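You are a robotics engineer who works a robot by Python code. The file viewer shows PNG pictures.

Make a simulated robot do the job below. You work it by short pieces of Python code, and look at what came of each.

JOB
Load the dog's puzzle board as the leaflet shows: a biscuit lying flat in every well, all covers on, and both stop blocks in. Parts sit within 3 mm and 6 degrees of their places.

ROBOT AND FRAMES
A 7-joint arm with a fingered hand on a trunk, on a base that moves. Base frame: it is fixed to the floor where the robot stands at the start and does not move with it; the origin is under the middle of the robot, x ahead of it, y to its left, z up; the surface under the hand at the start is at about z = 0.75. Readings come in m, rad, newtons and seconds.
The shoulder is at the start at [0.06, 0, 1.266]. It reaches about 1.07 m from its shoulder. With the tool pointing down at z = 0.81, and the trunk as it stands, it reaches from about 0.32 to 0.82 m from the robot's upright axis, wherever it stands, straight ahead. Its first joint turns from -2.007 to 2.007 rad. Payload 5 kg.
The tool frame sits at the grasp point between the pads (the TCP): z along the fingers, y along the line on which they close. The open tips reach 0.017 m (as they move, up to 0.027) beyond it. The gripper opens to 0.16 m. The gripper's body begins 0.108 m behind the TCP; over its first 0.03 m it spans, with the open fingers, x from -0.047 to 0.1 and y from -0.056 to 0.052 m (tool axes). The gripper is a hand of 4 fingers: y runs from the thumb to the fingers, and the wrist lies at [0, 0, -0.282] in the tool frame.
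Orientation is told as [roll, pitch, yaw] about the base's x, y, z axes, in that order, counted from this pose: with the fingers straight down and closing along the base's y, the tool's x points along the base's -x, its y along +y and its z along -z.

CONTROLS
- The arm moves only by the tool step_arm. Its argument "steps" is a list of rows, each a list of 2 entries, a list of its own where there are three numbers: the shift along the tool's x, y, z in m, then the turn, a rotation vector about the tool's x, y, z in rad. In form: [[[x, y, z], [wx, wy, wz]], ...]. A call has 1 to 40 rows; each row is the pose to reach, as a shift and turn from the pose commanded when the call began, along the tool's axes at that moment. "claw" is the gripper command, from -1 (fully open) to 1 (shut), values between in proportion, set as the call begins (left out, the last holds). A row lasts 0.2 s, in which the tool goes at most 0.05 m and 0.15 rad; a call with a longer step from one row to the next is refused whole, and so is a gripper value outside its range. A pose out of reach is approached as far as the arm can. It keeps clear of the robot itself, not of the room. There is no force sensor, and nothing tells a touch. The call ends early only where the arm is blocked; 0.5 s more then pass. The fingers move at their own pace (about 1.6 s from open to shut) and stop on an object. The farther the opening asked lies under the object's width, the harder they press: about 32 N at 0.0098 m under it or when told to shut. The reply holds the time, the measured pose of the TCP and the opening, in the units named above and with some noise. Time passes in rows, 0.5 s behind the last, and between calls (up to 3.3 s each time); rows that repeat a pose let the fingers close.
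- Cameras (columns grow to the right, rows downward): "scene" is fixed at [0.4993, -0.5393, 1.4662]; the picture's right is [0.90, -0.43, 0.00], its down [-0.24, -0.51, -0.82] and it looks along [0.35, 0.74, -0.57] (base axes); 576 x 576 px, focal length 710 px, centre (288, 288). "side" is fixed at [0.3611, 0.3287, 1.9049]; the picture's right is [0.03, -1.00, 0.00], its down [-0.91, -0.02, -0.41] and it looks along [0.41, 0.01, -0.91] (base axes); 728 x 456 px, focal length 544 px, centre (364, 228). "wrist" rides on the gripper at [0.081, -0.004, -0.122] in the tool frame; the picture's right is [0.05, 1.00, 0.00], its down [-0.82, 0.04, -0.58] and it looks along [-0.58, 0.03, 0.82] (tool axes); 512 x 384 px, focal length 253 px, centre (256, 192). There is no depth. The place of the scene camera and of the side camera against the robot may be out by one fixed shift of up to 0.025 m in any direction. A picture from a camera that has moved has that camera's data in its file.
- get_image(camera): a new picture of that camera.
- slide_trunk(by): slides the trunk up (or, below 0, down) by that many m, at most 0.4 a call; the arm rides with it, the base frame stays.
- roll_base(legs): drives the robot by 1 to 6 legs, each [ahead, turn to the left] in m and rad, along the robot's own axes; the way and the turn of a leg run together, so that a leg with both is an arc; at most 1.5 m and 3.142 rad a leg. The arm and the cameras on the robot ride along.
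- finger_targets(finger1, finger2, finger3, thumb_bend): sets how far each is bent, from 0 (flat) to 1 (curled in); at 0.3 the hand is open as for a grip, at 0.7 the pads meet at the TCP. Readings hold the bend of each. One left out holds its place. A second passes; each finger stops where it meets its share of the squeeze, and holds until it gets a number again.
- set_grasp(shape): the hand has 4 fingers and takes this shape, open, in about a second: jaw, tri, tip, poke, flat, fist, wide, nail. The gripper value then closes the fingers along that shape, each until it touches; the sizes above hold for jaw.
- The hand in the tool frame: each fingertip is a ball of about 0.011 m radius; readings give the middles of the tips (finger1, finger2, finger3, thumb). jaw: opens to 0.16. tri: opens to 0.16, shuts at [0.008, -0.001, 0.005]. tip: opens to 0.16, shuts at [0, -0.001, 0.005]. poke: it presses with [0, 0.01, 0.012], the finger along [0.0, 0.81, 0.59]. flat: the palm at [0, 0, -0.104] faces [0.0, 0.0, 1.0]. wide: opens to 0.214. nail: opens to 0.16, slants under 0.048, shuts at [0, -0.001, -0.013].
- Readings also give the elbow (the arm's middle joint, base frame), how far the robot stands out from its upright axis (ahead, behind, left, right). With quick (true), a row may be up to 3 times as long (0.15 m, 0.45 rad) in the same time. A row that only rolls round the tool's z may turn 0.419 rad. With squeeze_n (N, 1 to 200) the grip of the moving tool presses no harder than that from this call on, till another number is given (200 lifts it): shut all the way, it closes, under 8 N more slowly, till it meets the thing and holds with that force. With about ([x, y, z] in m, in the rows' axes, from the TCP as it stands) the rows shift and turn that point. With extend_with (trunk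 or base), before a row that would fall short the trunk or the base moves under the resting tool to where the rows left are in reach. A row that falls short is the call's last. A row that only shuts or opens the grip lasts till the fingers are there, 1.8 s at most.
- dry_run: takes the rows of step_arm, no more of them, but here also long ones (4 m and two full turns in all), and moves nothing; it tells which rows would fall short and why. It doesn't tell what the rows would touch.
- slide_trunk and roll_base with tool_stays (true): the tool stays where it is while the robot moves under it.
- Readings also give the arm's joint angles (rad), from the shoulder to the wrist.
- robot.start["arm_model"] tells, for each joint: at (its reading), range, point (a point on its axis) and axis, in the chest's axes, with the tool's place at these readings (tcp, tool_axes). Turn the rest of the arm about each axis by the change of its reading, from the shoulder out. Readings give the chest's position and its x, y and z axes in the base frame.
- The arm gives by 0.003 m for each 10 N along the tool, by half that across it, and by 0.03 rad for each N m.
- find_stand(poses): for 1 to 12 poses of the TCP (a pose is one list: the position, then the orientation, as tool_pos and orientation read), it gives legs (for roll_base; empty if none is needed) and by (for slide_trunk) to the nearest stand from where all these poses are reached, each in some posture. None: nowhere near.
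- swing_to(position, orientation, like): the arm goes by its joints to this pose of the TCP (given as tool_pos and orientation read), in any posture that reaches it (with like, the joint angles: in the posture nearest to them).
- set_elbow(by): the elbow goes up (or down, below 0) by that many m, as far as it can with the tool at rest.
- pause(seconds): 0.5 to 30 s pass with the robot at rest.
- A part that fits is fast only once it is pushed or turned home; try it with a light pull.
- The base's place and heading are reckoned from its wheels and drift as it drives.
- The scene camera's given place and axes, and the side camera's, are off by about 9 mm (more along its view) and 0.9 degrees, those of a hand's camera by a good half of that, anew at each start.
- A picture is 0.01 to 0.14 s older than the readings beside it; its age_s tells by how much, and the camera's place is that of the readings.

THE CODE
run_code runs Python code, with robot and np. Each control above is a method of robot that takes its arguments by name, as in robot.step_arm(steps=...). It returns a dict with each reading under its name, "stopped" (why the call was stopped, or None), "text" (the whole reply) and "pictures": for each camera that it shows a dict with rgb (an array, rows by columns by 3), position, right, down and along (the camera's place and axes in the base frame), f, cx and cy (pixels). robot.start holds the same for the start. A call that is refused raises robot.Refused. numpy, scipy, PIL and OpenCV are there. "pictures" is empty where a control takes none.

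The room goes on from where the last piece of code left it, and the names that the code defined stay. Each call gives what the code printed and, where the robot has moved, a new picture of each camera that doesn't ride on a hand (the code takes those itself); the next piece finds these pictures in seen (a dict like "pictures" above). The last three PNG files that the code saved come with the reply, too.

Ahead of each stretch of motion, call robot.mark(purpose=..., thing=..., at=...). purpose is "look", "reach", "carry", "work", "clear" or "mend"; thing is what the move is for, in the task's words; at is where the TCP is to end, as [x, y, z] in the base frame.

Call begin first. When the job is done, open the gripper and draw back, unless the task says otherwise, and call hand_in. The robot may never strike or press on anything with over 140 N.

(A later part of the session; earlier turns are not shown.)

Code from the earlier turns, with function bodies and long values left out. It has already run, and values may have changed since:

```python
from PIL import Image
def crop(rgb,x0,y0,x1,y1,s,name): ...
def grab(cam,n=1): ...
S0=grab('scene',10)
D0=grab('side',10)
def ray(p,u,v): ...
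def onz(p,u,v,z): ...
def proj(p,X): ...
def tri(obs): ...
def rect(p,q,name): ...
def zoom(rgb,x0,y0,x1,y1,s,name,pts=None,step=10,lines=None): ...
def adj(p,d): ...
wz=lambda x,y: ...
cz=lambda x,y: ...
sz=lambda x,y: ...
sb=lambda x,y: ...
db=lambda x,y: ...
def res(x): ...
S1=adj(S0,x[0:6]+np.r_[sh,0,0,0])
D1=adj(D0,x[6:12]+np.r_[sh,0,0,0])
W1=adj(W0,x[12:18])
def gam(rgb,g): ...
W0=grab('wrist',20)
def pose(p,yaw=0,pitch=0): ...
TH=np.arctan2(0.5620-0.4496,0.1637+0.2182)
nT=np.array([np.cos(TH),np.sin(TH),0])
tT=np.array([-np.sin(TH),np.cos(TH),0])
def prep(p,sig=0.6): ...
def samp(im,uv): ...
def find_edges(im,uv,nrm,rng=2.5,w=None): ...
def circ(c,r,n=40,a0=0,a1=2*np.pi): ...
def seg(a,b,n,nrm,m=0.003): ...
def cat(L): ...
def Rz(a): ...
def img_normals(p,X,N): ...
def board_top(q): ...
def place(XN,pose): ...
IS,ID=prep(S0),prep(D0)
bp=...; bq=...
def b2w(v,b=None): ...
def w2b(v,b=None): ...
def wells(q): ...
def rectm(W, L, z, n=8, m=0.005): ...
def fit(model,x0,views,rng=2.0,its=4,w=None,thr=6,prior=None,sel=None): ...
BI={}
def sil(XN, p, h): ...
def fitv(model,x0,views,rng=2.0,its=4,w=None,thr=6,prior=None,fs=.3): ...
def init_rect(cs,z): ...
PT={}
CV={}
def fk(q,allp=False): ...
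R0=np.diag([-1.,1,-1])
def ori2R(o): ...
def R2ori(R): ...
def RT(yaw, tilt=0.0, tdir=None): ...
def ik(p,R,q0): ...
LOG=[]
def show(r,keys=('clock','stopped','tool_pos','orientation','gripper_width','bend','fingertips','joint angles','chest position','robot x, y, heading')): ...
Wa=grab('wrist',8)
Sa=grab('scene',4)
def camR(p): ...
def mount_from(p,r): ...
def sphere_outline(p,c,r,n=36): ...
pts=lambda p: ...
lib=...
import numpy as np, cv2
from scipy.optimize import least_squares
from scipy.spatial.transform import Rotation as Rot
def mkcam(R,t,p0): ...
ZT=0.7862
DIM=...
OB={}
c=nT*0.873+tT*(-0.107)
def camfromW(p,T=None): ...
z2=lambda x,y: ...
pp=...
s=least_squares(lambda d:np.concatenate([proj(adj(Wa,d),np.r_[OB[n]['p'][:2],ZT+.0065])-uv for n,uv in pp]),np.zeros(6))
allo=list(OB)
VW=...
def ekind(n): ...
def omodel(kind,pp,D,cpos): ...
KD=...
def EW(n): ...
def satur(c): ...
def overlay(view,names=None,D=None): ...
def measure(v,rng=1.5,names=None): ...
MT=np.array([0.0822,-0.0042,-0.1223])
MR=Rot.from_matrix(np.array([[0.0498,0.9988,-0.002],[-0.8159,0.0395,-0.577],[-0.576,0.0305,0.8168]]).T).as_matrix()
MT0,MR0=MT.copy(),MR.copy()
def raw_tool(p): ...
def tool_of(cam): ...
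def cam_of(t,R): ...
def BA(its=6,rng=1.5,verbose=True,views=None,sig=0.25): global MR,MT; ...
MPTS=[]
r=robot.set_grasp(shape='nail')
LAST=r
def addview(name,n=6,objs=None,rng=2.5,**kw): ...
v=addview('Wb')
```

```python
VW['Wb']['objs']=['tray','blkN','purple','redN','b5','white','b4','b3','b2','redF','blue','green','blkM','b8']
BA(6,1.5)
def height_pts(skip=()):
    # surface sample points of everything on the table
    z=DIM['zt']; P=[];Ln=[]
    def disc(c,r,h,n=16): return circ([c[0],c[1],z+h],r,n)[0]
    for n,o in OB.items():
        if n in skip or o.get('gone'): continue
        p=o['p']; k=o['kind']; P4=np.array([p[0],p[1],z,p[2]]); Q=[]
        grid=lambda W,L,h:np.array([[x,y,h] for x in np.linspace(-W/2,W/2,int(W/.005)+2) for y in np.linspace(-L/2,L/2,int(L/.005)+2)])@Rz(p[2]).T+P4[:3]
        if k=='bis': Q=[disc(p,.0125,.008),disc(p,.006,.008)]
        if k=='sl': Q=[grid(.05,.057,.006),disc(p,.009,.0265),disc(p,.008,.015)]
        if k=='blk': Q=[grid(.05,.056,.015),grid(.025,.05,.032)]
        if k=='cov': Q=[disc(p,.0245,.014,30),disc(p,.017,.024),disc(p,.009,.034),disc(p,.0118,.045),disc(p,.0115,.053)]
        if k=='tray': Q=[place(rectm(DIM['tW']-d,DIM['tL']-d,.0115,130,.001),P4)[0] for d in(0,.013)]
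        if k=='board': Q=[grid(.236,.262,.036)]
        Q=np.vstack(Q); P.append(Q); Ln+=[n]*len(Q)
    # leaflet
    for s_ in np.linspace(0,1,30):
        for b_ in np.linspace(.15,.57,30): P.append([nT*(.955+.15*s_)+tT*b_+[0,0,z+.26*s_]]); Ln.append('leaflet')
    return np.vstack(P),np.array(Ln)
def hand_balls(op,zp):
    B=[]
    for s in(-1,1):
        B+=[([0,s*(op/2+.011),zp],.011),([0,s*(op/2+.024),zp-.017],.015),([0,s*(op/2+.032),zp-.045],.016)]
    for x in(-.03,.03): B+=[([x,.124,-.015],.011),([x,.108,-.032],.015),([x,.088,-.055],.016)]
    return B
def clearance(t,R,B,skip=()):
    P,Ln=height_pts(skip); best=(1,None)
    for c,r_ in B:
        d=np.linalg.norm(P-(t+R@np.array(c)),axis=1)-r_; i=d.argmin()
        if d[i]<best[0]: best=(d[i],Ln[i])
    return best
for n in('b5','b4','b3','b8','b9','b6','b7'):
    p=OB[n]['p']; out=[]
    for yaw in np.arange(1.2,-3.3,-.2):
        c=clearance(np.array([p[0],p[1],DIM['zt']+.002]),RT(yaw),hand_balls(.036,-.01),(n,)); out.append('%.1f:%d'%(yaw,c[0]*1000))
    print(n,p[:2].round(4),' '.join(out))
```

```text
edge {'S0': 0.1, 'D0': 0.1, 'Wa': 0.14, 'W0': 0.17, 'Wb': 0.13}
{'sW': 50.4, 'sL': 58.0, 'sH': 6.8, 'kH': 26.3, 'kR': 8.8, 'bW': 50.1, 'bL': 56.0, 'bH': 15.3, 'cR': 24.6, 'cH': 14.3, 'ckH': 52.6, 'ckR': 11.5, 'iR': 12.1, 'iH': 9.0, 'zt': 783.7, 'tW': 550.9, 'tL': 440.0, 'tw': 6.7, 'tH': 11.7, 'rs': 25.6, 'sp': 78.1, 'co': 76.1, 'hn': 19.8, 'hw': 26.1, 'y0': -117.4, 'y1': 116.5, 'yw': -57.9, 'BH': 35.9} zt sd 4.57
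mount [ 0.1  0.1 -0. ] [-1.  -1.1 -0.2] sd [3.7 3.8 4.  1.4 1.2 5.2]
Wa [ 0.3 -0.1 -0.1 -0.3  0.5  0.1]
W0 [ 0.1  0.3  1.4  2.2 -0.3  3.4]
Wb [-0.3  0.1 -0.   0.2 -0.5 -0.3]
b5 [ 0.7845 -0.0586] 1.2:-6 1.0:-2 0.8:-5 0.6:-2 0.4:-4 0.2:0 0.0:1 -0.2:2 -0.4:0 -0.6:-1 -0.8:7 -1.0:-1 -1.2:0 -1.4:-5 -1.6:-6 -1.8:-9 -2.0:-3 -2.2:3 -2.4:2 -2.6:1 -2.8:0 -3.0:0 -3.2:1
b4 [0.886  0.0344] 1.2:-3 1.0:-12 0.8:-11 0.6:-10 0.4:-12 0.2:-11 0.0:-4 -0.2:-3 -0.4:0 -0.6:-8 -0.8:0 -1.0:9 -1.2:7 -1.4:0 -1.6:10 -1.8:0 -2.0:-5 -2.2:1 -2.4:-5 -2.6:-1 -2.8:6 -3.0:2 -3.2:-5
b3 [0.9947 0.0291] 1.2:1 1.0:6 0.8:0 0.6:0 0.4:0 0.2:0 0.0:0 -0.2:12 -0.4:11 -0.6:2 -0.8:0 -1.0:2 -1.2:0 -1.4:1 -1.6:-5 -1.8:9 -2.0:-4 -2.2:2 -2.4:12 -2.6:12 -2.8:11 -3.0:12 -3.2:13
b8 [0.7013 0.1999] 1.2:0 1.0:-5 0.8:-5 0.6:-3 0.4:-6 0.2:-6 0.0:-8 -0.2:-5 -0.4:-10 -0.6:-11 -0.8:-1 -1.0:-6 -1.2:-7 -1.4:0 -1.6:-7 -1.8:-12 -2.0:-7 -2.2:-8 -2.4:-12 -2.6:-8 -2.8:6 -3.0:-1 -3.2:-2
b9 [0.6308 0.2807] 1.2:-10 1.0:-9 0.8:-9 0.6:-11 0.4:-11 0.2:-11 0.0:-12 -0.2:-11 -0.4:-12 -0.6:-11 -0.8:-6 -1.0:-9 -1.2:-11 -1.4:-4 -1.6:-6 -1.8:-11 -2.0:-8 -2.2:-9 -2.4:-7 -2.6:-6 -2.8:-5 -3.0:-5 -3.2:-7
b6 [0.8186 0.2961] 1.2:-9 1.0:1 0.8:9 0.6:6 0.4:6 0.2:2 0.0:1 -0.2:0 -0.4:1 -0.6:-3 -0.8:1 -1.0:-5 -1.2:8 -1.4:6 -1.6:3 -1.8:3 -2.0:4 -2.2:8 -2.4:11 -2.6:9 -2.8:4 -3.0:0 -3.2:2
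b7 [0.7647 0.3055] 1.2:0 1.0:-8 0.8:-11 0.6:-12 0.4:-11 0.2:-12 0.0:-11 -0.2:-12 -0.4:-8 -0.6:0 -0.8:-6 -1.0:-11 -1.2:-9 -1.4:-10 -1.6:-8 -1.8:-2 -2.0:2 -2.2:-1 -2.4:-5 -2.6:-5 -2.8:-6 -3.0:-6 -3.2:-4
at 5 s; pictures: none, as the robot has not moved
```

```python
def P2R(P): return Rz(P[3])@Rot.from_euler('y',-P[4]).as_matrix()@Rot.from_euler('x',P[5]).as_matrix()@R0
def R2P(t,R,yaw_near=0.):
    z,y,x=Rot.from_matrix(R@R0).as_euler('ZYX'); z+=2*np.pi*np.round((yaw_near-z)/(2*np.pi)); return np.r_[t,z,-y,x]
def mk(xyz,yaw,tilt=0.,roll=0.): return np.r_[xyz,yaw,tilt,roll].astype(float)
def plan(pts,v=0.042,w=0.135,rnd=0.04,acc=2.0,vlim=None,nmin=1):
    pts=[np.array(p,float) for p in pts]; D=[pts[0]]
    met=lambda a,b:max(np.linalg.norm((b-a)[:3]),np.linalg.norm((b-a)[3:])*v/w,1e-9)
    def line(a,b): return [a+(b-a)*s for s in np.linspace(0,1,41)[1:]]
    for i in range(1,len(pts)-1):
        a,b,c=pts[i-1:i+2]; p0=b+(a-b)*min(.5 if i>1 else .8,rnd/met(a,b)); p1=b+(c-b)*min(.5 if i<len(pts)-2 else .8,rnd/met(b,c))
        D+=line(D[-1],p0); D+=[(1-s)**2*p0+2*s*(1-s)*b+s*s*p1 for s in np.linspace(0,1,21)[1:]]
    D+=line(D[-1],pts[-1]); D=np.array(D)
    ds=np.array([met(a,b) for a,b in zip(D[:-1],D[1:])]); s=np.r_[0,np.cumsum(ds)]; L=s[-1]; sm=(s[1:]+s[:-1])/2
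    a=v/acc; vel=np.minimum(v,np.sqrt(2*a*np.minimum(sm,L-sm))+0.15*a)
    if vlim is not None: vel=np.minimum(vel,[vlim(p,x,L) for p,x in zip(D[1:],sm)])
    T=np.r_[0,np.cumsum(ds/vel)]; n=max(nmin,int(np.ceil(T[-1]-1e-6))); tt=np.linspace(0,T[-1],n+1)[1:]
    return np.stack([np.interp(tt,T,D[:,j]) for j in range(6)],1)
def rows_of(path,C):
    R=P2R(C); return [[(R.T@(p[:3]-C[:3])).round(6).tolist(),Rot.from_matrix(R.T@P2R(p)).as_rotvec().round(6).tolist()] for p in path]
def run(path,claw=None,quiet=False,**kw):
    global CMD,LAST
    path=np.atleast_2d(path); assert len(path)<=40,len(path)
    if claw is not None: kw['claw']=float(claw)
    r=robot.step_arm(steps=rows_of(path,CMD),**kw); LAST=r; LOG.append((path,r['text'])); CMD=path[-1].copy()
    m=R2P(np.array(r['tool_pos']),ori2R(r['orientation']),CMD[3])
    if not quiet: print('t %.1f rows %d'%(r['clock'],len(path)),'err',((m-CMD)*1000).round(1),'open',r['gripper_width'],'tips',r['fingertips'][1],r['fingertips'][3],'chest z',r['chest position'][2],'STOPPED: '+str(r['stopped']) if r['stopped'] else '')
    if r['stopped']: print(r['text']); raise RuntimeError('stopped')
    return r
def dry(path): return robot.dry_run(steps=rows_of(path,CMD))['text']
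op2c=lambda o:1-o/0.08
CMD=R2P(*tool_of(VW['Wb']['cam'])); print(CMD)
tgt=mk([*OB['b5']['p'][:2],DIM['zt']+0.045],-0.8)
path=plan([CMD,tgt]); print(len(path),dry(path))
robot.mark(purpose='reach',thing='biscuit',at=tgt[:3].tolist())
r=run(path,claw=op2c(0.036)); show(r); print(r['pictures'].keys())
v=addview('Wc'); zoom(v['rgb'],0,0,512,384,2.5,'a.png',pts=overlay(v),step=50)
Sc=grab('scene',4); zoom(Sc['rgb'],230,300,450,520,5,'b.png',step=50)
```

```text
[ 7.28907012e-01 -4.25979288e-02  9.29871398e-01  2.96874315e-01
  7.26527059e-04 -8.96394318e-04]
10 every row is in reach
fingertips at the last pose, as now bent (base frame): [[0.853, 0.049, 0.843], [0.849, 0.004, 0.822], [0.894, 0.006, 0.843], [0.717, -0.123, 0.824]]
t 7.7 rows 10 err [-0.5 -0.5 -0.7 -6.  -5.   2. ] open 0.0417 tips [0.0001, 0.0244, -0.0129] [0.0002, -0.0335, -0.0107] chest z 1.1161 
clock: 7.7 | tool_pos: [0.784, -0.0591, 0.828] | orientation: [0.002, 0.005, -0.806] | gripper_width: 0.0417 | bend: [0.01, 0.68, 0.01, 0.5] | fingertips: [[0.0298, 0.1245, -0.0139], [0.0001, 0.0244, -0.0129], [-0.0298, 0.1241, -0.014], [0.0002, -0.0335, -0.0107]] | joint angles: [0.122, 0.7, -0.475, 1.859, 0.267, 0.817, -1.559] | chest position: [0.2082, 0.0299, 1.1161] | robot x, y, heading: [0.2099, 0.0293, 0.294]
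dict_keys([])
at 8 s; pictures: scene, side, a.png, b.png
```

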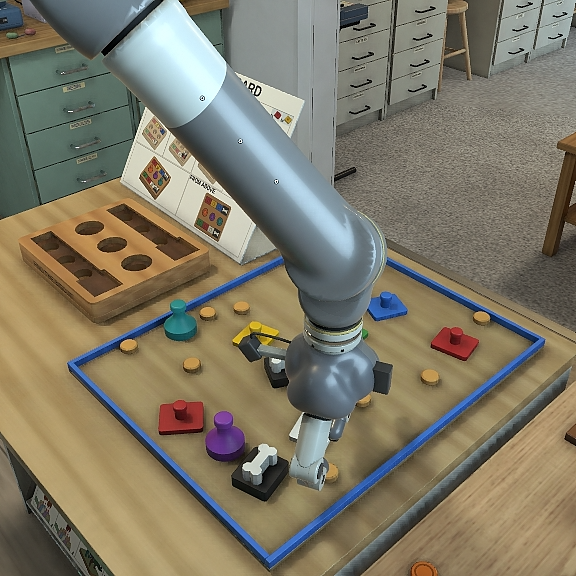

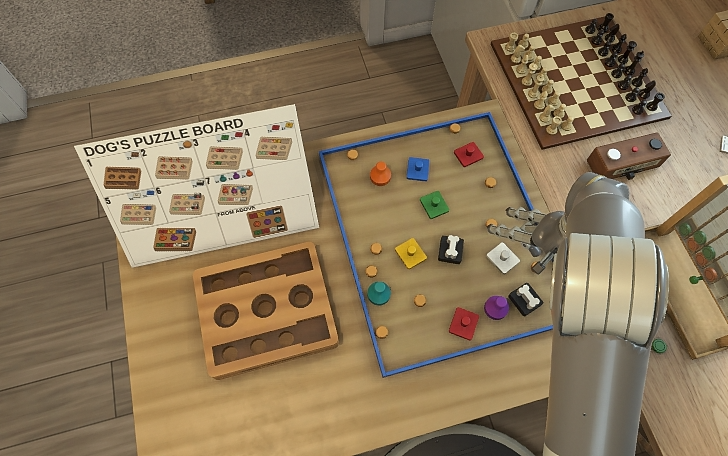

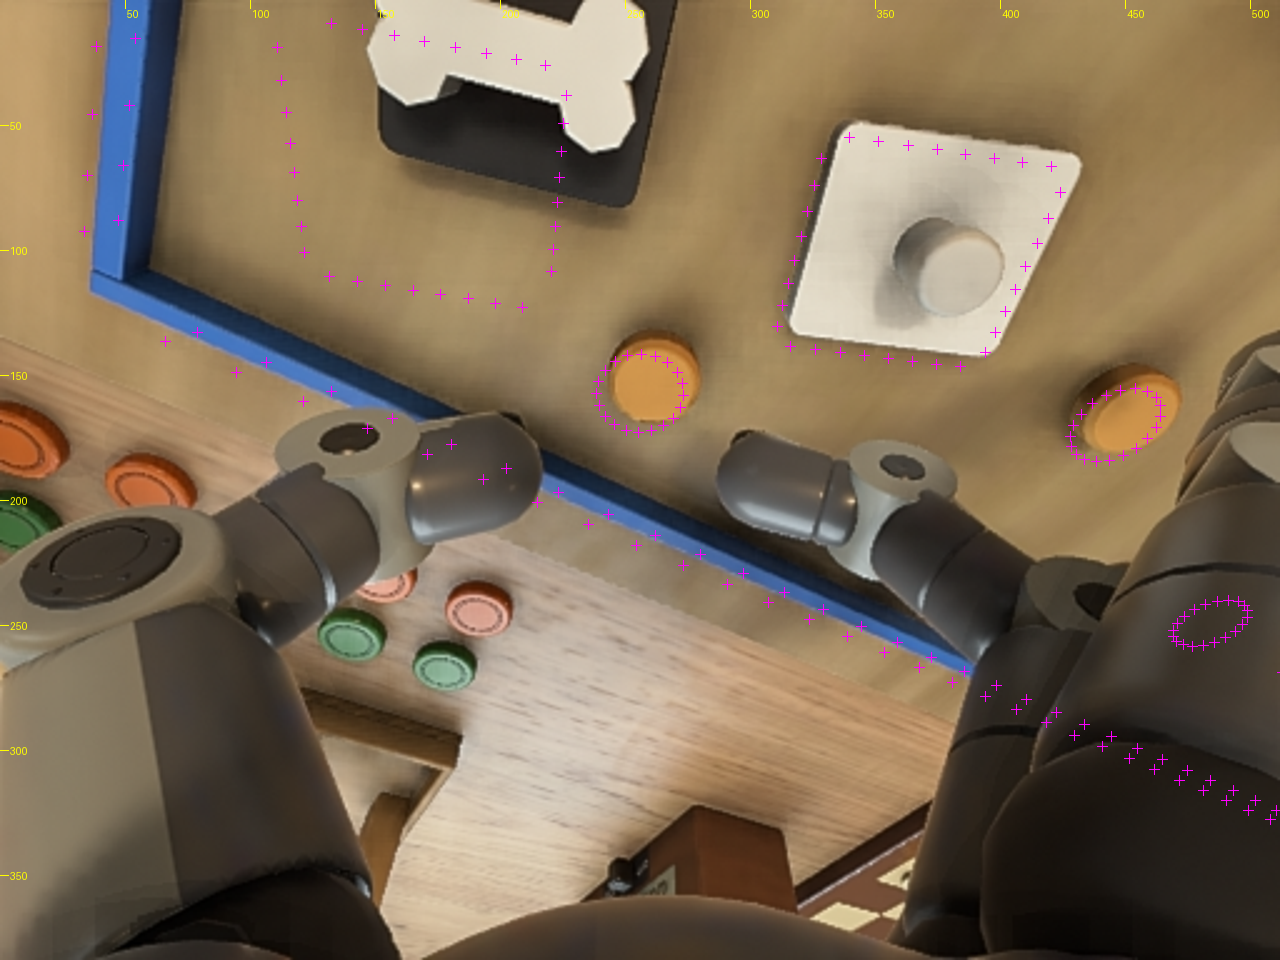

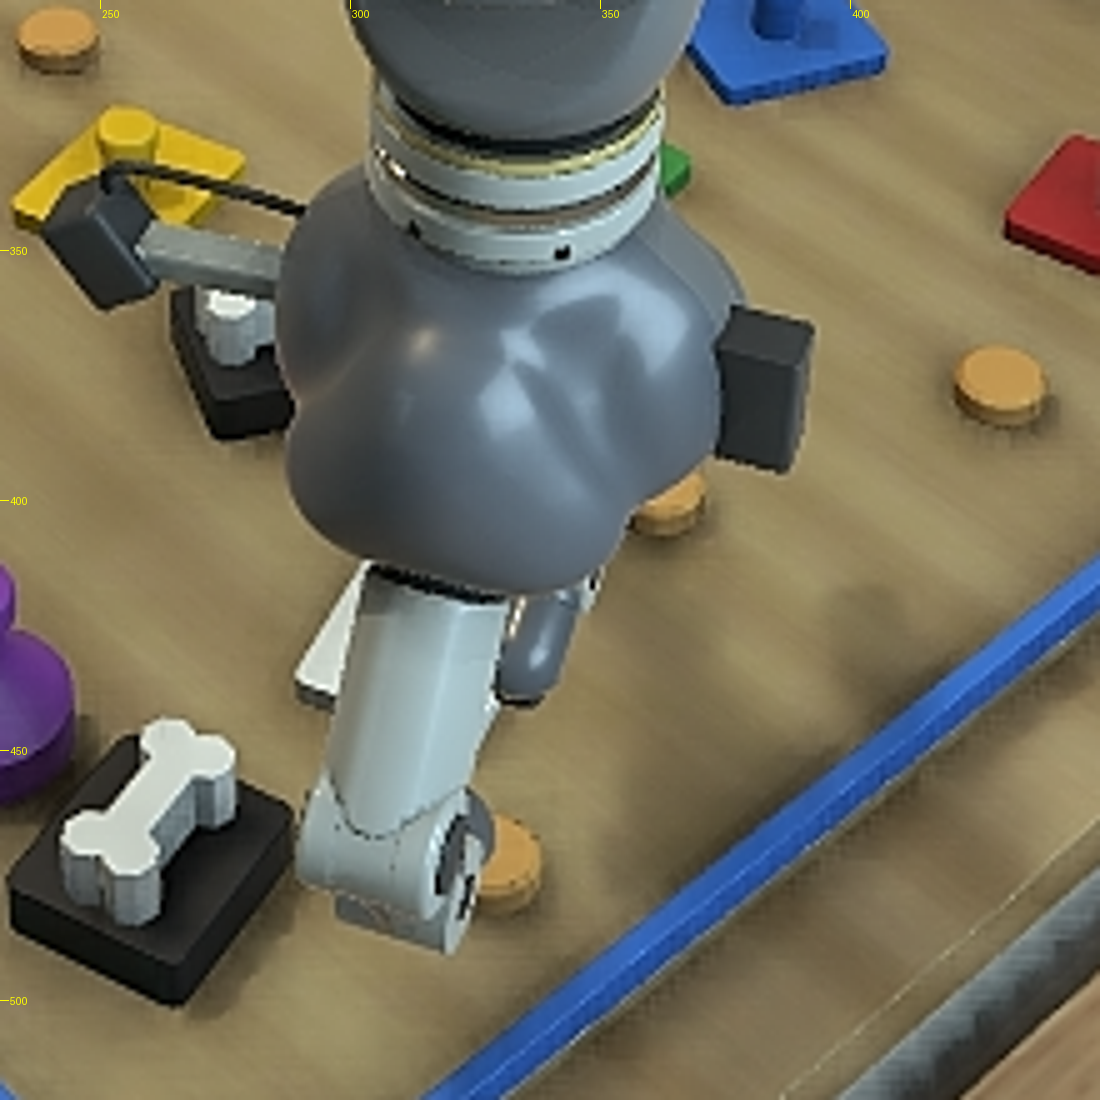

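```python
Dc=grab('side',4)
def locate(v,names=None,rngs=(8,5,3,1.5,1.25),sig=.3,prior=(.004,.01)):
    c0=v['cam']; d=np.zeros(6)
    for rng in rngs:
        M=measure(v,rng,names)
        Xs={n:omodel(ekind(n),OB[n]['p'],DIM,v['cam']['position'])[0][M[n][0]] for n in M}
        def f(d):
            c=adj(c0,d); return np.concatenate([((proj(c,Xs[n])-M[n][1])*M[n][2]).sum(1) for n in M]+[d[:3]/prior[0]*sig,d[3:]/prior[1]*sig])
        s=least_squares(f,d,loss='cauchy',f_scale=max(sig,rng/5),x_scale=1e-3); d=s.x; v['cam']=adj(c0,d)
    return d,np.median(np.abs(s.fun)),len(s.fun)
def refit_obj(n,views,rngs=(5,3,1.5,1.25)):
    for rng in rngs:
        Ms=[(v,measure(v,rng,[n]).get(n)) for v in views]; Ms=[m for m in Ms if m[1] is not None]
        if not Ms: return None
        p0=OB[n]['p'].copy()
        def f(pp): return np.concatenate([((proj(v['cam'],omodel(ekind(n),pp,DIM,v['cam']['position'])[0][m[0]])-m[1])*m[2]).sum(1) for v,m in Ms]+[(pp-p0)*[1,1,.1]])
        s=least_squares(f,p0,loss='cauchy',f_scale=max(.3,rng/5),x_scale=1e-3); OB[n]['p']=s.x
    return np.median(np.abs(s.fun)),len(s.fun)
OB['blkN']['gone']=True
v=VW['Wc']; v['objs']=['tray','b5','white','b4']; print(locate(v))
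VW['Sc']=dict(cam=VW['S0']['cam'],im=prep(Sc),rgb=Sc['rgb'],objs=[]); VW['Dc']=dict(cam=VW['D0']['cam'],im=prep(Dc),rgb=Dc['rgb'],objs=[])
vS,vD=VW.pop('Sc'),VW.pop('Dc')
BA(6,1.5)
vS['cam']=VW['S0']['cam']; vD['cam']=VW['D0']['cam']
c=tri([(vS['cam'],230+150/5,300+797/5),(vD['cam'],528.5,296)]); print(c)
OB['blkN2']=dict(kind='blk',p=np.r_[c[0][:2],OB['blkN']['p'][2]-.05]); print(refit_obj('blkN2',[vS,vD]),OB['blkN2']['p'],OB['blkN']['p'])
d=np.abs(Sc['rgb'].astype(int)-Sa['rgb']).max(2); Image.fromarray(np.clip(d*4,0,255).astype(np.uint8)).resize((1152,1152)).save('b.png')
zoom(v['rgb'],0,0,512,384,2.5,'a.png',pts=overlay(v,v['objs']+['blkN2']),step=50)
```

```text
(array([-0.00049309, -0.00454112,  0.00079553,  0.00180482, -0.00122224,
       -0.00141959]), np.float64(0.10130188790362082), 100)
edge {'S0': 0.1, 'D0': 0.1, 'Wa': 0.14, 'W0': 0.17, 'Wb': 0.13, 'Wc': 0.12}
{'sW': 50.6, 'sL': 58.2, 'sH': 6.9, 'kH': 26.3, 'kR': 8.8, 'bW': 50.3, 'bL': 56.1, 'bH': 15.4, 'cR': 24.7, 'cH': 14.3, 'ckH': 52.6, 'ckR': 11.5, 'iR': 12.2, 'iH': 9.0, 'zt': 782.5, 'tW': 552.6, 'tL': 441.4, 'tw': 6.7, 'tH': 11.8, 'rs': 25.7, 'sp': 78.4, 'co': 76.3, 'hn': 19.8, 'hw': 26.2, 'y0': -117.8, 'y1': 116.9, 'yw': -58.1, 'BH': 36.0} zt sd 4.17
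mount [-3.4  0.8 -0. ] [-1.5 -1.  -1.4] sd [1.  1.  4.  1.2 1.1 5. ]
Wa [ 0.3 -0.1  0.  -0.4  0.4  0.6]
W0 [-0.6  0.4  1.3  2.2 -0.3  3.9]
Wb [-0.3  0.2 -0.3 -0.  -0.5  0.2]
Wc [ 0.  -0.1  0.2  0.3 -0.3 -0.9]
(array([ 0.71360299, -0.02205105,  0.81427361]), [array([-0.1,  0. ]), array([ 0. , -0.1])])
(np.float64(0.06802091173467356), 56) [ 0.71333312 -0.02275951 -0.98045606] [ 0.71454385 -0.05325306 -0.91610948]
at 8 s; pictures: b.png, a.png
```

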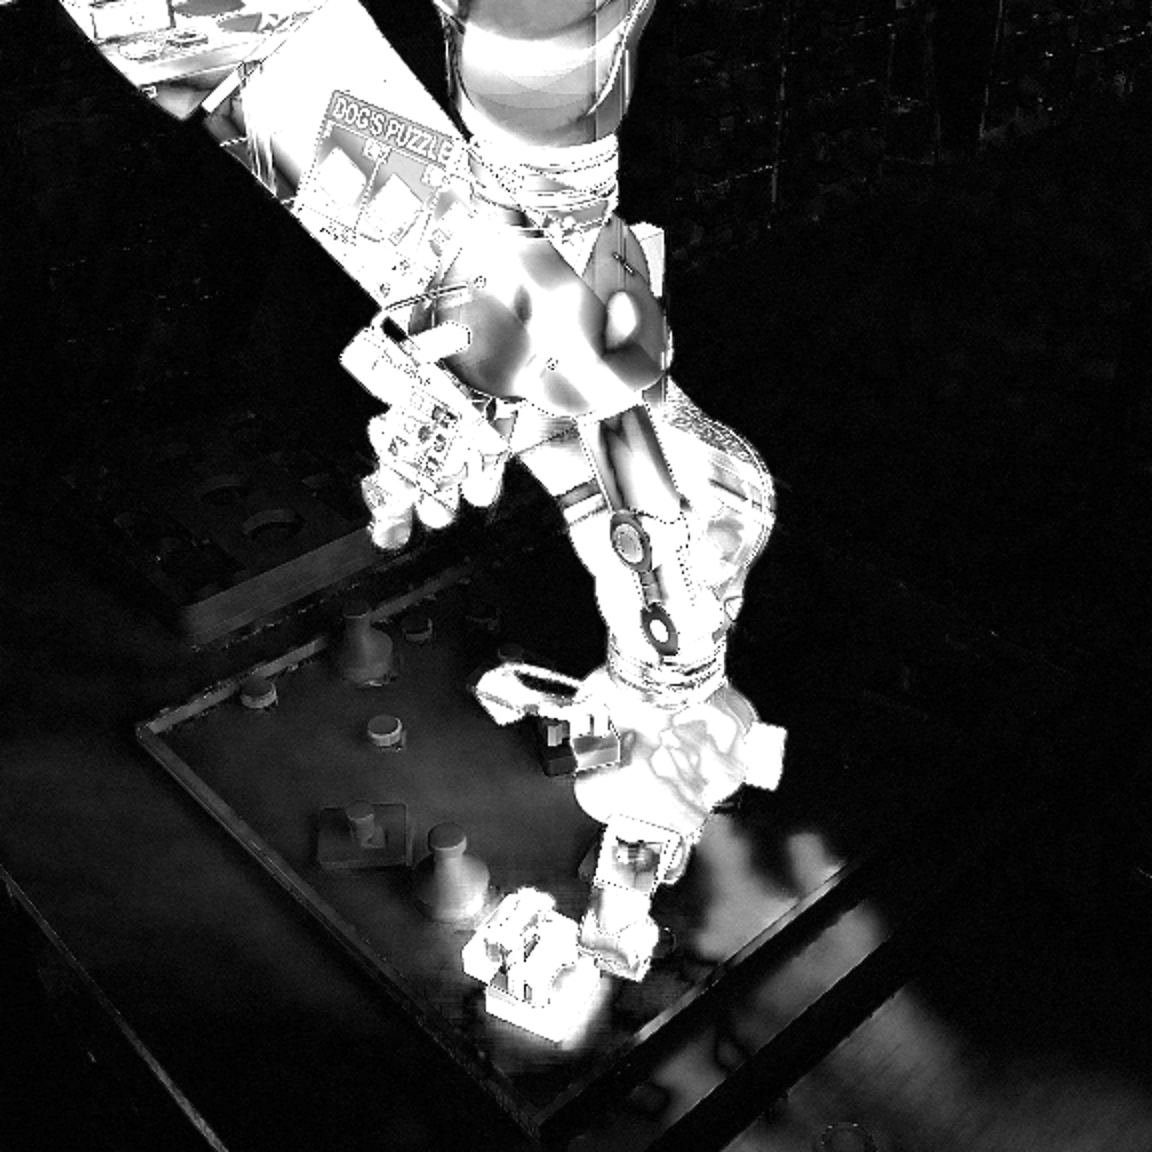

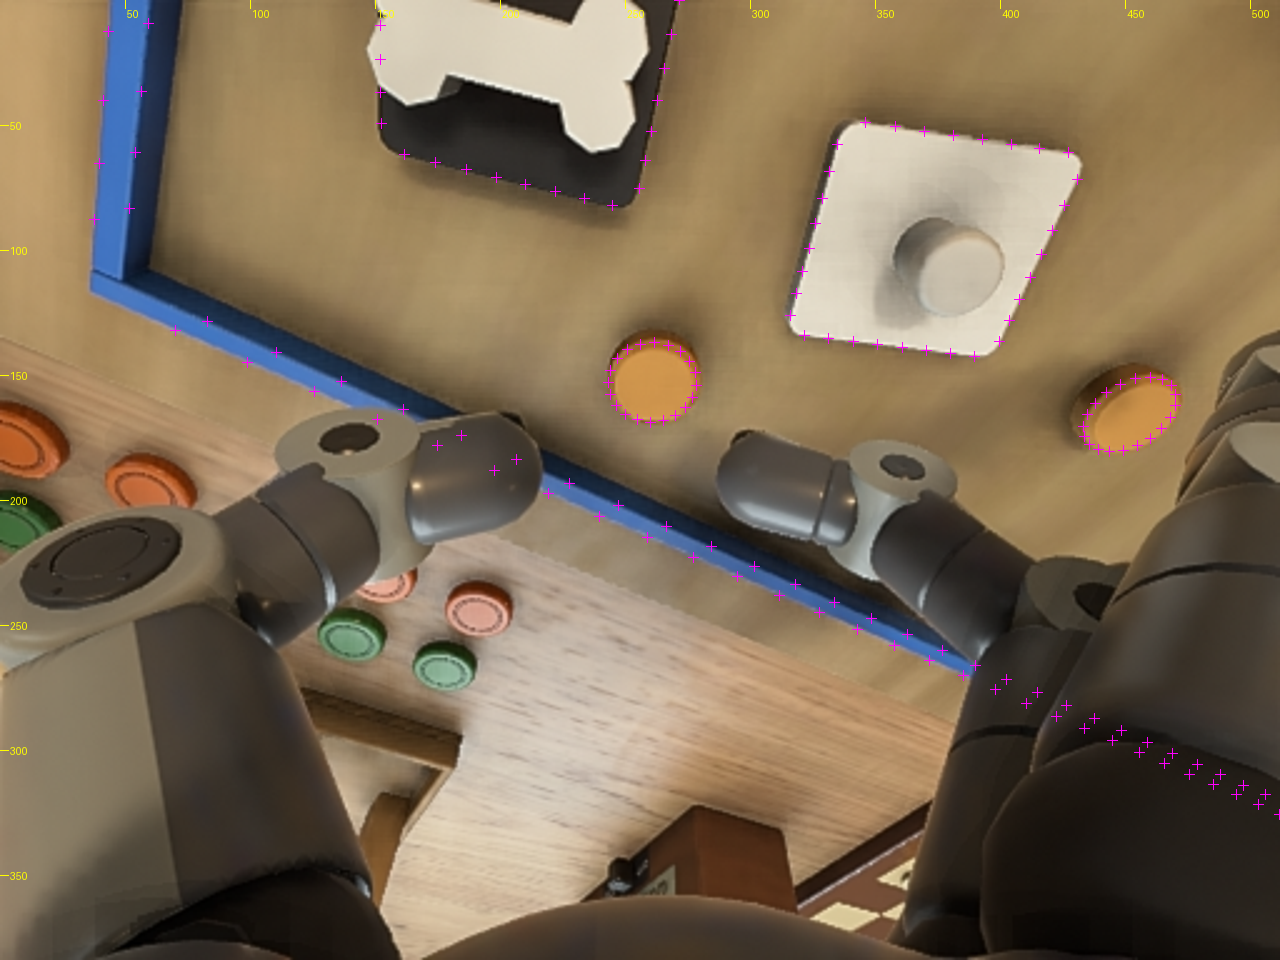

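```python
def fit_ball(p,im,c,r,a0,a1,rngs=(6,3,1.5,1.5),w=None,free_r=True):
    # arc from a0 to a1 (degrees in the picture, 0 = right, 90 = down); returns the centre's pixel and the radius
    c=np.array(c,float); x=np.array([0,0,r])
    def pts(x):
        cc=c+x[0]*p['right']+x[1]*p['down']; X,N=sphere_outline(p,cc,x[2],120); return cc,X,N
    for rng in rngs:
        cc,X,N=pts(x); uv=proj(p,X); n=proj(p,X+1e-4*N)-uv; n/=np.linalg.norm(n,axis=1)[:,None]
        ang=(np.degrees(np.arctan2(n[:,1],n[:,0]))-a0)%360; k=ang<(a1-a0)
        e,m=find_edges(im,uv[k],n[k],rng,w=w); ok=m>4
        s=least_squares(lambda y:np.r_[((proj(p,pts(y)[1][k])-e)*n[k]).sum(1)[ok],(y[2]-r)*(100 if free_r else 1e5)],x,loss='cauchy',f_scale=.4,x_scale=1e-3); x=s.x
    cc,X,N=pts(x); return proj(p,cc),x[2],np.median(np.abs(s.fun)),proj(p,X[k])
camT=mkcam(MR,MT,W0); wl=[.7,.6,.1]
out=[]; BALL=[]
tipsC=LAST['fingertips']
for nm,c,r_,a0,a1 in(('f2',tipsC[1],.0098,120,215),('th',tipsC[3],.011,-35,75)):
    uv,rr,e,pp=fit_ball(camT,VW['Wc']['im'],c,r_,a0,a1,w=wl); print(nm,proj(camT,c).round(1),uv.round(1),round(rr,4),round(e,2)); out+=[pp,[uv],[proj(camT,c)]]
zoom(VW['Wc']['rgb'],130,130,400,260,5.5,'a.png',pts=np.vstack(out),step=20)
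out=[]
tipsA=VW['Wa']['read']['fingertips']
for nm,c,r_,a0,a1 in(('f1',tipsA[0],.0098,165,270),('f2',tipsA[1],.0098,165,270),('f3',tipsA[2],.0098,165,270),('th',tipsA[3],.011,-100,10)):
    uv,rr,e,pp=fit_ball(camT,VW['Wa']['im'],np.array(c)+[.002,0,0],r_,a0,a1,w=wl); print(nm,proj(camT,c).round(1),uv.round(1),round(rr,4),round(e,2)); out+=[pp,[uv],[proj(camT,c)]]
zoom(VW['Wa']['rgb'],50,100,470,260,3.6,'b.png',pts=np.vstack(out),step=20)
out=[]; ta,Ra=tool_of(VW['Wa']['cam']); imSa=prep(Sa)
for nm,c,r_,a0,a1 in(('f1',tipsA[0],.0098,0,180),('f2',tipsA[1],.0098,0,180),('f3',tipsA[2],.0098,0,180),('th',tipsA[3],.011,90,180)):
    cw=ta+Ra@np.array(c); uv,rr,e,pp=fit_ball(VW['S0']['cam'],imSa,cw,r_,a0,a1,rngs=(4,2,1.5,1.5),w=wl); print(nm,proj(VW['S0']['cam'],cw).round(1),uv.round(1),round(rr,4),round(e,2)); out+=[pp[::3],[uv],[proj(VW['S0']['cam'],cw)]]
zoom(Sa['rgb'],170,210,380,360,6,'c.png',pts=np.vstack(out),step=20)
```

```text
f2 [299.6 195.8] [301.6 190.3] 0.0078 0.09
th [191.6 189. ] [196.1 191.1] 0.0105 0.16
f1 [423.9 135.2] [420.4 130.3] 0.009 0.09
f2 [403.2 181. ] [400.6 178.8] 0.01 0.06
f3 [386.2 219.3] [383.5 216.2] 0.0099 0.06
th [ 94.  170.9] [ 95.5 166.7] 0.0122 0.06
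f1 [195.9 261.4] [194.2 265. ] 0.0095 0.09
f2 [218.4 250.8] [218.4 253.8] 0.0103 0.12
f3 [240.7 240.2] [240.7 243.2] 0.0106 0.07
th [344.9 328.3] [344.8 331.8] 0.0131 0.08
at 8 s; pictures: a.png, b.png, c.png
```

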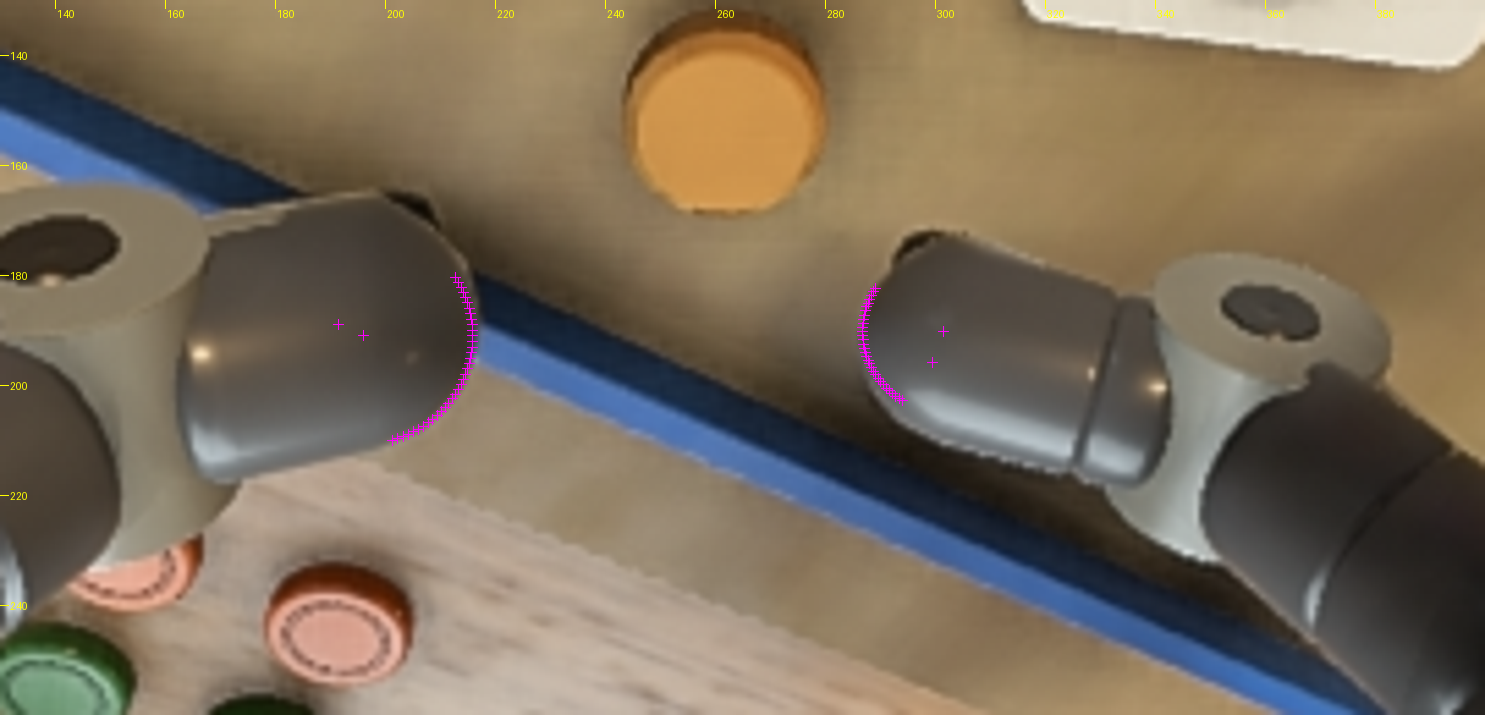

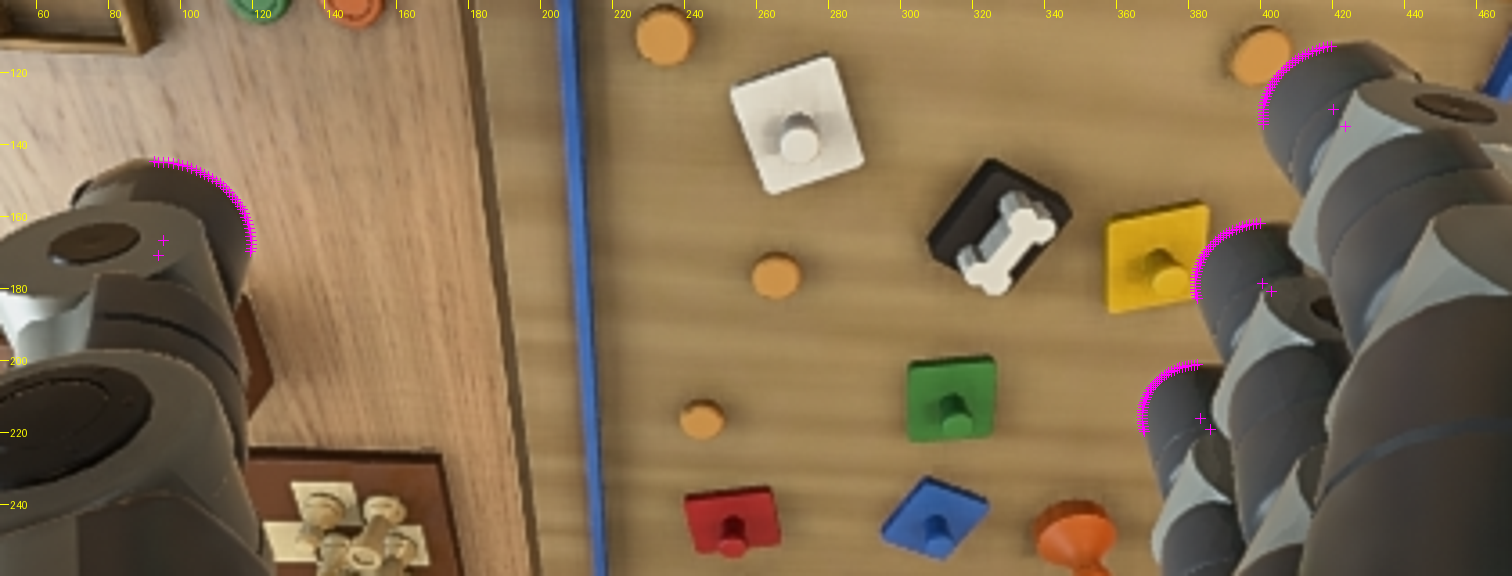

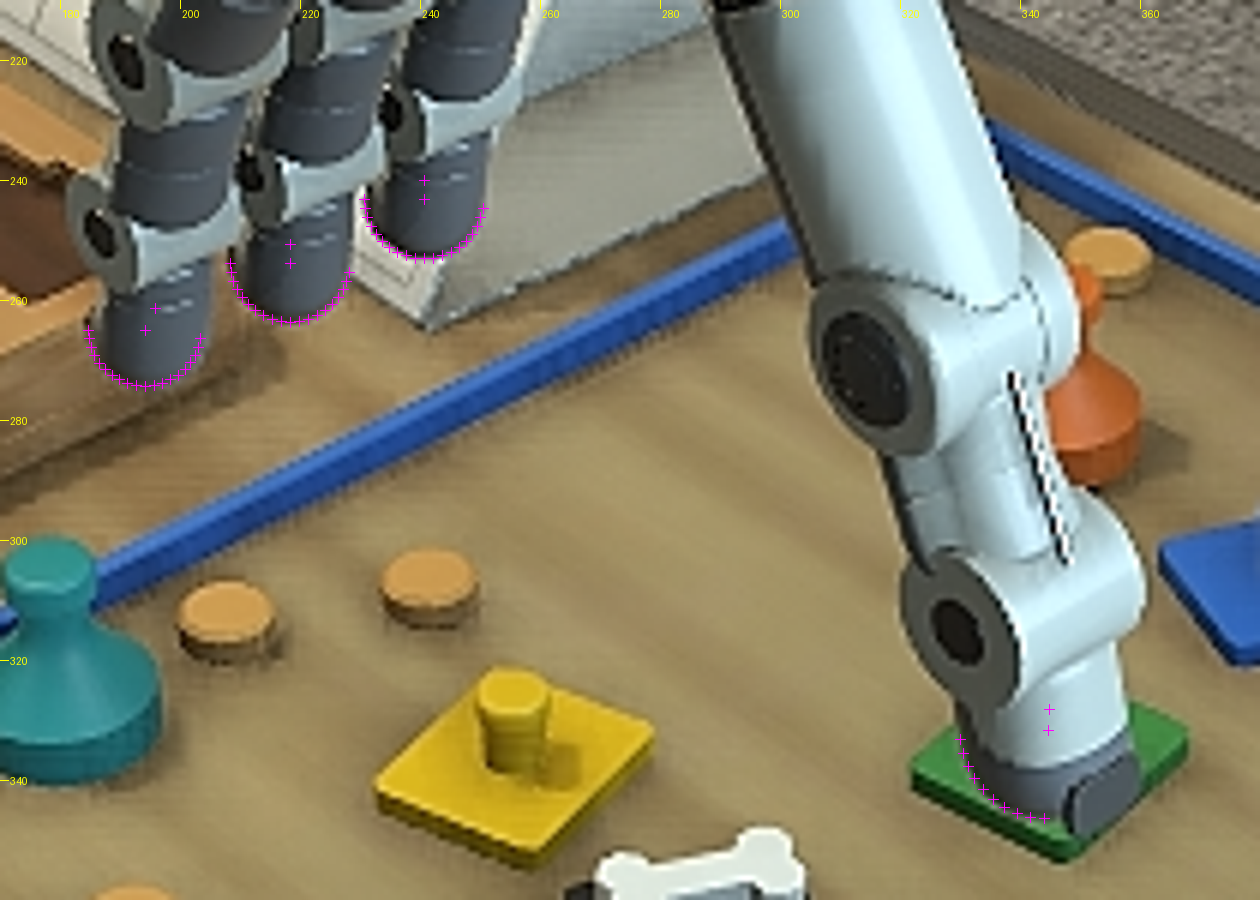

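```python
MPTS=[(np.array([0,0.0899,0.006]),np.array([400.6,178.8]),1.0),(np.array([-.03,0.09,0.006]),np.array([383.5,216.2]),1.0),(np.array([0.03,0.09,0.006]),np.array([422.3,132.0]),1.5),(np.array([0,-0.0923,0.0037]),np.array([95.2,167.0]),1.2)]
ta,Ra=raw_tool(Wa)
VW['S0']['pts']=[(ta+Ra@np.array(c),np.array(uv),.8) for c,uv in(([.03,.09,.006],(194.6,264.5)),([0,.09,.006],(218.4,254.0)),([-.03,.09,.006],(240.7,243.6)),([0,-.0923,.0037],(344.4,332.2)))]
BA(6,1.5)
for X_,uv,_ in MPTS: print((proj(mkcam(MR,MT,W0),X_)-uv).round(1))
for X_,uv,_ in VW['S0']['pts']: print((proj(VW['S0']['cam'],X_)-uv).round(1))
t,R=tool_of(VW['Wc']['cam']); print(R2P(t,R),CMD)
print('b5 in tool',R.T@(np.r_[OB['b5']['p'][:2],DIM['zt']]-t))
print(LAST['text'])
```

```text
edge {'S0': 0.1, 'D0': 0.1, 'Wa': 0.14, 'W0': 0.17, 'Wb': 0.13, 'Wc': 0.12}
{'sW': 50.5, 'sL': 58.1, 'sH': 6.9, 'kH': 26.3, 'kR': 8.8, 'bW': 50.2, 'bL': 56.1, 'bH': 15.4, 'cR': 24.7, 'cH': 14.3, 'ckH': 52.6, 'ckR': 11.5, 'iR': 12.2, 'iH': 9.0, 'zt': 786.0, 'tW': 552.1, 'tL': 441.0, 'tw': 6.7, 'tH': 11.7, 'rs': 25.7, 'sp': 78.3, 'co': 76.2, 'hn': 19.8, 'hw': 26.2, 'y0': -117.7, 'y1': 116.7, 'yw': -58.1, 'BH': 36.0} zt sd 1.17
mount [-3.9  1.  -2.9] [-1.3 -1.2 -1.9] sd [0.4 0.5 0.5 1.2 1.1 2.9]
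Wa [ 0.5 -0.1  0.2 -0.4  0.4  0.5]
W0 [-0.3  0.5  1.5  2.4 -0.3  3.8]
Wb [-0.1  0.2 -0.   0.1 -0.5  0.1]
Wc [ 0.   0.4  0.6  0.3 -0.3 -1. ]
[-0.3 -0.3]
[ 0.2 -0.4]
[-0.9 -0. ]
[0.4 0.5]
[ 0.6 -0.2]
[-0.1 -0.4]
[-0.2 -0.2]
[-0.2 -0.3]
[ 7.84128655e-01 -5.85632721e-02  8.28911909e-01 -8.03899724e-01
 -5.57656992e-03 -2.35015186e-04] [ 0.78453219 -0.05857733  0.82866328 -0.8         0.          0.        ]
b5 in tool [-0.00141534  0.00483206  0.04295325]
clock: 7.7
tool_pos: [0.784, -0.0591, 0.828]
orientation: [0.002, 0.005, -0.806]
gripper_width: 0.0417
shape: nail
bend: [0.01, 0.68, 0.01, 0.5]
fingertips: [[0.0298, 0.1245, -0.0139], [0.0001, 0.0244, -0.0129], [-0.0298, 0.1241, -0.014], [0.0002, -0.0335, -0.0107]]
joint angles: [0.122, 0.7, -0.475, 1.859, 0.267, 0.817, -1.559]
elbow: [0.5423, 0.0792, 1.3889]
joints allow a turn about the tool's z of: [5.76, -2.443]
trunk travel left (down, up): [-0.725, 0.265]
robot x, y, heading: [0.2099, 0.0293, 0.294]
stands out: [0.667, 0.302, 0.345, 0.345]
chest position: [0.2082, 0.0299, 1.1161]
chest axes: [[0.9569, 0.2904, 0.0], [-0.2904, 0.9569, -0.0001], [0.0, 0.0001, 1.0]]
at 8 s; pictures: none, as the robot has not moved
```

```python
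camT=mkcam(MR,MT,W0)
def onx(u,v,x):
    d=ray(camT,u,v); return camT['position']+d*(x-camT['position'][0])/d[0]
for nm,uv,x in(('th dist',(139.6,175.2),.0145),('th dist rim',(167.5,174),.0145),('th mid',(40.5,225),.016),('th mid rim',(88,222),.016),('f dist',(361,186.5),.012),('f dist rim',(339.5,186),.012),('f mid',(441,240),.013),('th nail',(207,168),.005),('f nail',(294.5,174),.004)):
    print(nm,onx(*uv,x).round(4))
for c in LAST['fingertips']: print(proj(camT,c).round(1))
OB['blkN']['gone']=True
def hand_nail(op):
    B=[]; d=(op-.036)/2
    B+=[([0,.0244+d,-.0129],.0105),([0,-.0335-d,-.0107],.0125)]
    for x in(-.006,.006): B+=[([x,.050+d,-.021],.0115),([x,-.058-d,-.020],.0135),([x,.076+d,-.052],.014),([x,-.088-d,-.055],.017)]
    for x in(-.03,.03): B+=[([x,.1245,-.014],.011),([x,.112,-.036],.014),([x,.092,-.062],.016)]
    return B
p=OB['b5']['p']
for yaw in np.arange(-.5,-1.3,-.1):
    R=RT(yaw); c=clearance(np.array([p[0],p[1],DIM['zt']+.001])+R@[0,.003,0],R,hand_nail(.036),('b5',)); print(round(yaw,2),round(c[0]*1000,1),c[1])
```

```text
th dist [ 0.0145 -0.0533 -0.0253]
th dist rim [ 0.0145 -0.0411 -0.0233]
th mid [ 0.016  -0.0728 -0.0615]
th mid rim [ 0.016  -0.0582 -0.0592]
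f dist [ 0.012   0.0517 -0.0232]
f dist rim [ 0.012   0.0411 -0.0236]
f mid [ 0.013   0.0693 -0.0589]
th nail [ 0.005  -0.0269  0.0001]
f nail [ 0.004   0.0232 -0.0007]
[512.6 151.5]
[298.6 191.9]
[451.1 238.6]
[192.2 185.1]
-0.5 -3.6 tray
-0.6 -3.8 b4
-0.7 -3.3 b4
-0.8 0.4 tray
-0.9 1.5 b4
-1.0 -3.6 b4
-1.1 -3.4 b4
-1.2 -0.4 b4
at 8 s; pictures: none, as the robot has not moved
```

```python
def hand_nail(op):
    B=[]; d=(op-.036)/2
    B+=[([0,.0244+d,-.0129],.0108),([0,-.0335-d,-.0107],.0125)]
    for x in(-.006,.006): B+=[([x,.0517+d,-.0232],.011),([x,-.0533-d,-.0253],.013),([x,.069+d,-.059],.014),([x,-.073-d,-.0615],.016)]
    for x in(-.03,.03): B+=[([x,.1245,-.014],.011),([x,.112,-.036],.014),([x,.092,-.062],.016)]
    return B
for yaw in np.arange(-.75,-.96,-.025):
    R=RT(yaw); c=clearance(np.array([p[0],p[1],DIM['zt']+.001])+R@[0,.003,0],R,hand_nail(.036),('b5',)); print(round(yaw,3),round(c[0]*1000,1),c[1])
def sync(v):
    global CMD
    m=R2P(*tool_of(v['cam']),CMD[3]); d=m-CMD; CMD=m; return (d*1000).round(1)
print(sync(VW['Wc']))
yaw=-.85; R=RT(yaw); tgt=mk(np.array([p[0],p[1],DIM['zt']+.0005])+R@[0,.003,0],yaw)
mid=tgt.copy(); mid[2]+=.018
slow=lambda L0,v0:(lambda P,s,L:v0 if L-s<L0 else 1)
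path=plan([CMD,mid,tgt],v=.02,rnd=.01,vlim=slow(.006,.004))
robot.mark(purpose='reach',thing='biscuit',at=tgt[:3].tolist())
r=run(path); show(r)
v=addview('Wd',objs=['tray','b5','white','b4','blkN2']); print(locate(v)); print((R2P(*tool_of(v['cam']),CMD[3])-CMD)*1000)
zoom(v['rgb'],0,0,512,384,2.5,'a.png',pts=overlay(v),step=50)
```

```text
-0.75 0.9 b4
-0.775 3.6 b4
-0.8 6.2 tray
-0.825 6.9 tray
-0.85 6.9 b4
-0.875 4.1 b4
-0.9 1.5 b4
-0.925 -0.8 b4
-0.95 -2.9 b4
[-0.4  0.   0.2 -3.9 -5.6 -0.2]
t 9.1 rows 5 err [-0.5 -0.6 -2.1  6.   2.  -2. ] open 0.0362 tips [-0.0002, 0.0287, -0.0119] [-0.0001, -0.0315, -0.0147] chest z 1.1161 
clock: 9.1 | tool_pos: [0.7902, -0.0547, 0.7844] | orientation: [-0.002, -0.002, -0.844] | gripper_width: 0.0362 | bend: [0.01, 0.66, 0.01, 0.51] | fingertips: [[0.0299, 0.1249, -0.0153], [-0.0002, 0.0287, -0.0119], [-0.0306, 0.125, -0.0153], [-0.0001, -0.0315, -0.0147]] | joint angles: [0.138, 0.791, -0.436, 1.833, 0.335, 0.737, -1.517] | chest position: [0.2083, 0.0297, 1.1161] | robot x, y, heading: [0.2099, 0.0293, 0.294]
(array([ 0.0019063 ,  0.00076401,  0.00181307, -0.00042214,  0.00023559,
       -0.00124818]), np.float64(0.15228245837285737), 86)
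[ 8.44878622e-01  2.86931602e-03 -8.15980940e-01  6.94914279e+00
  2.86764675e+00 -3.72957673e+00]
at 9 s; pictures: scene, side, a.png
```

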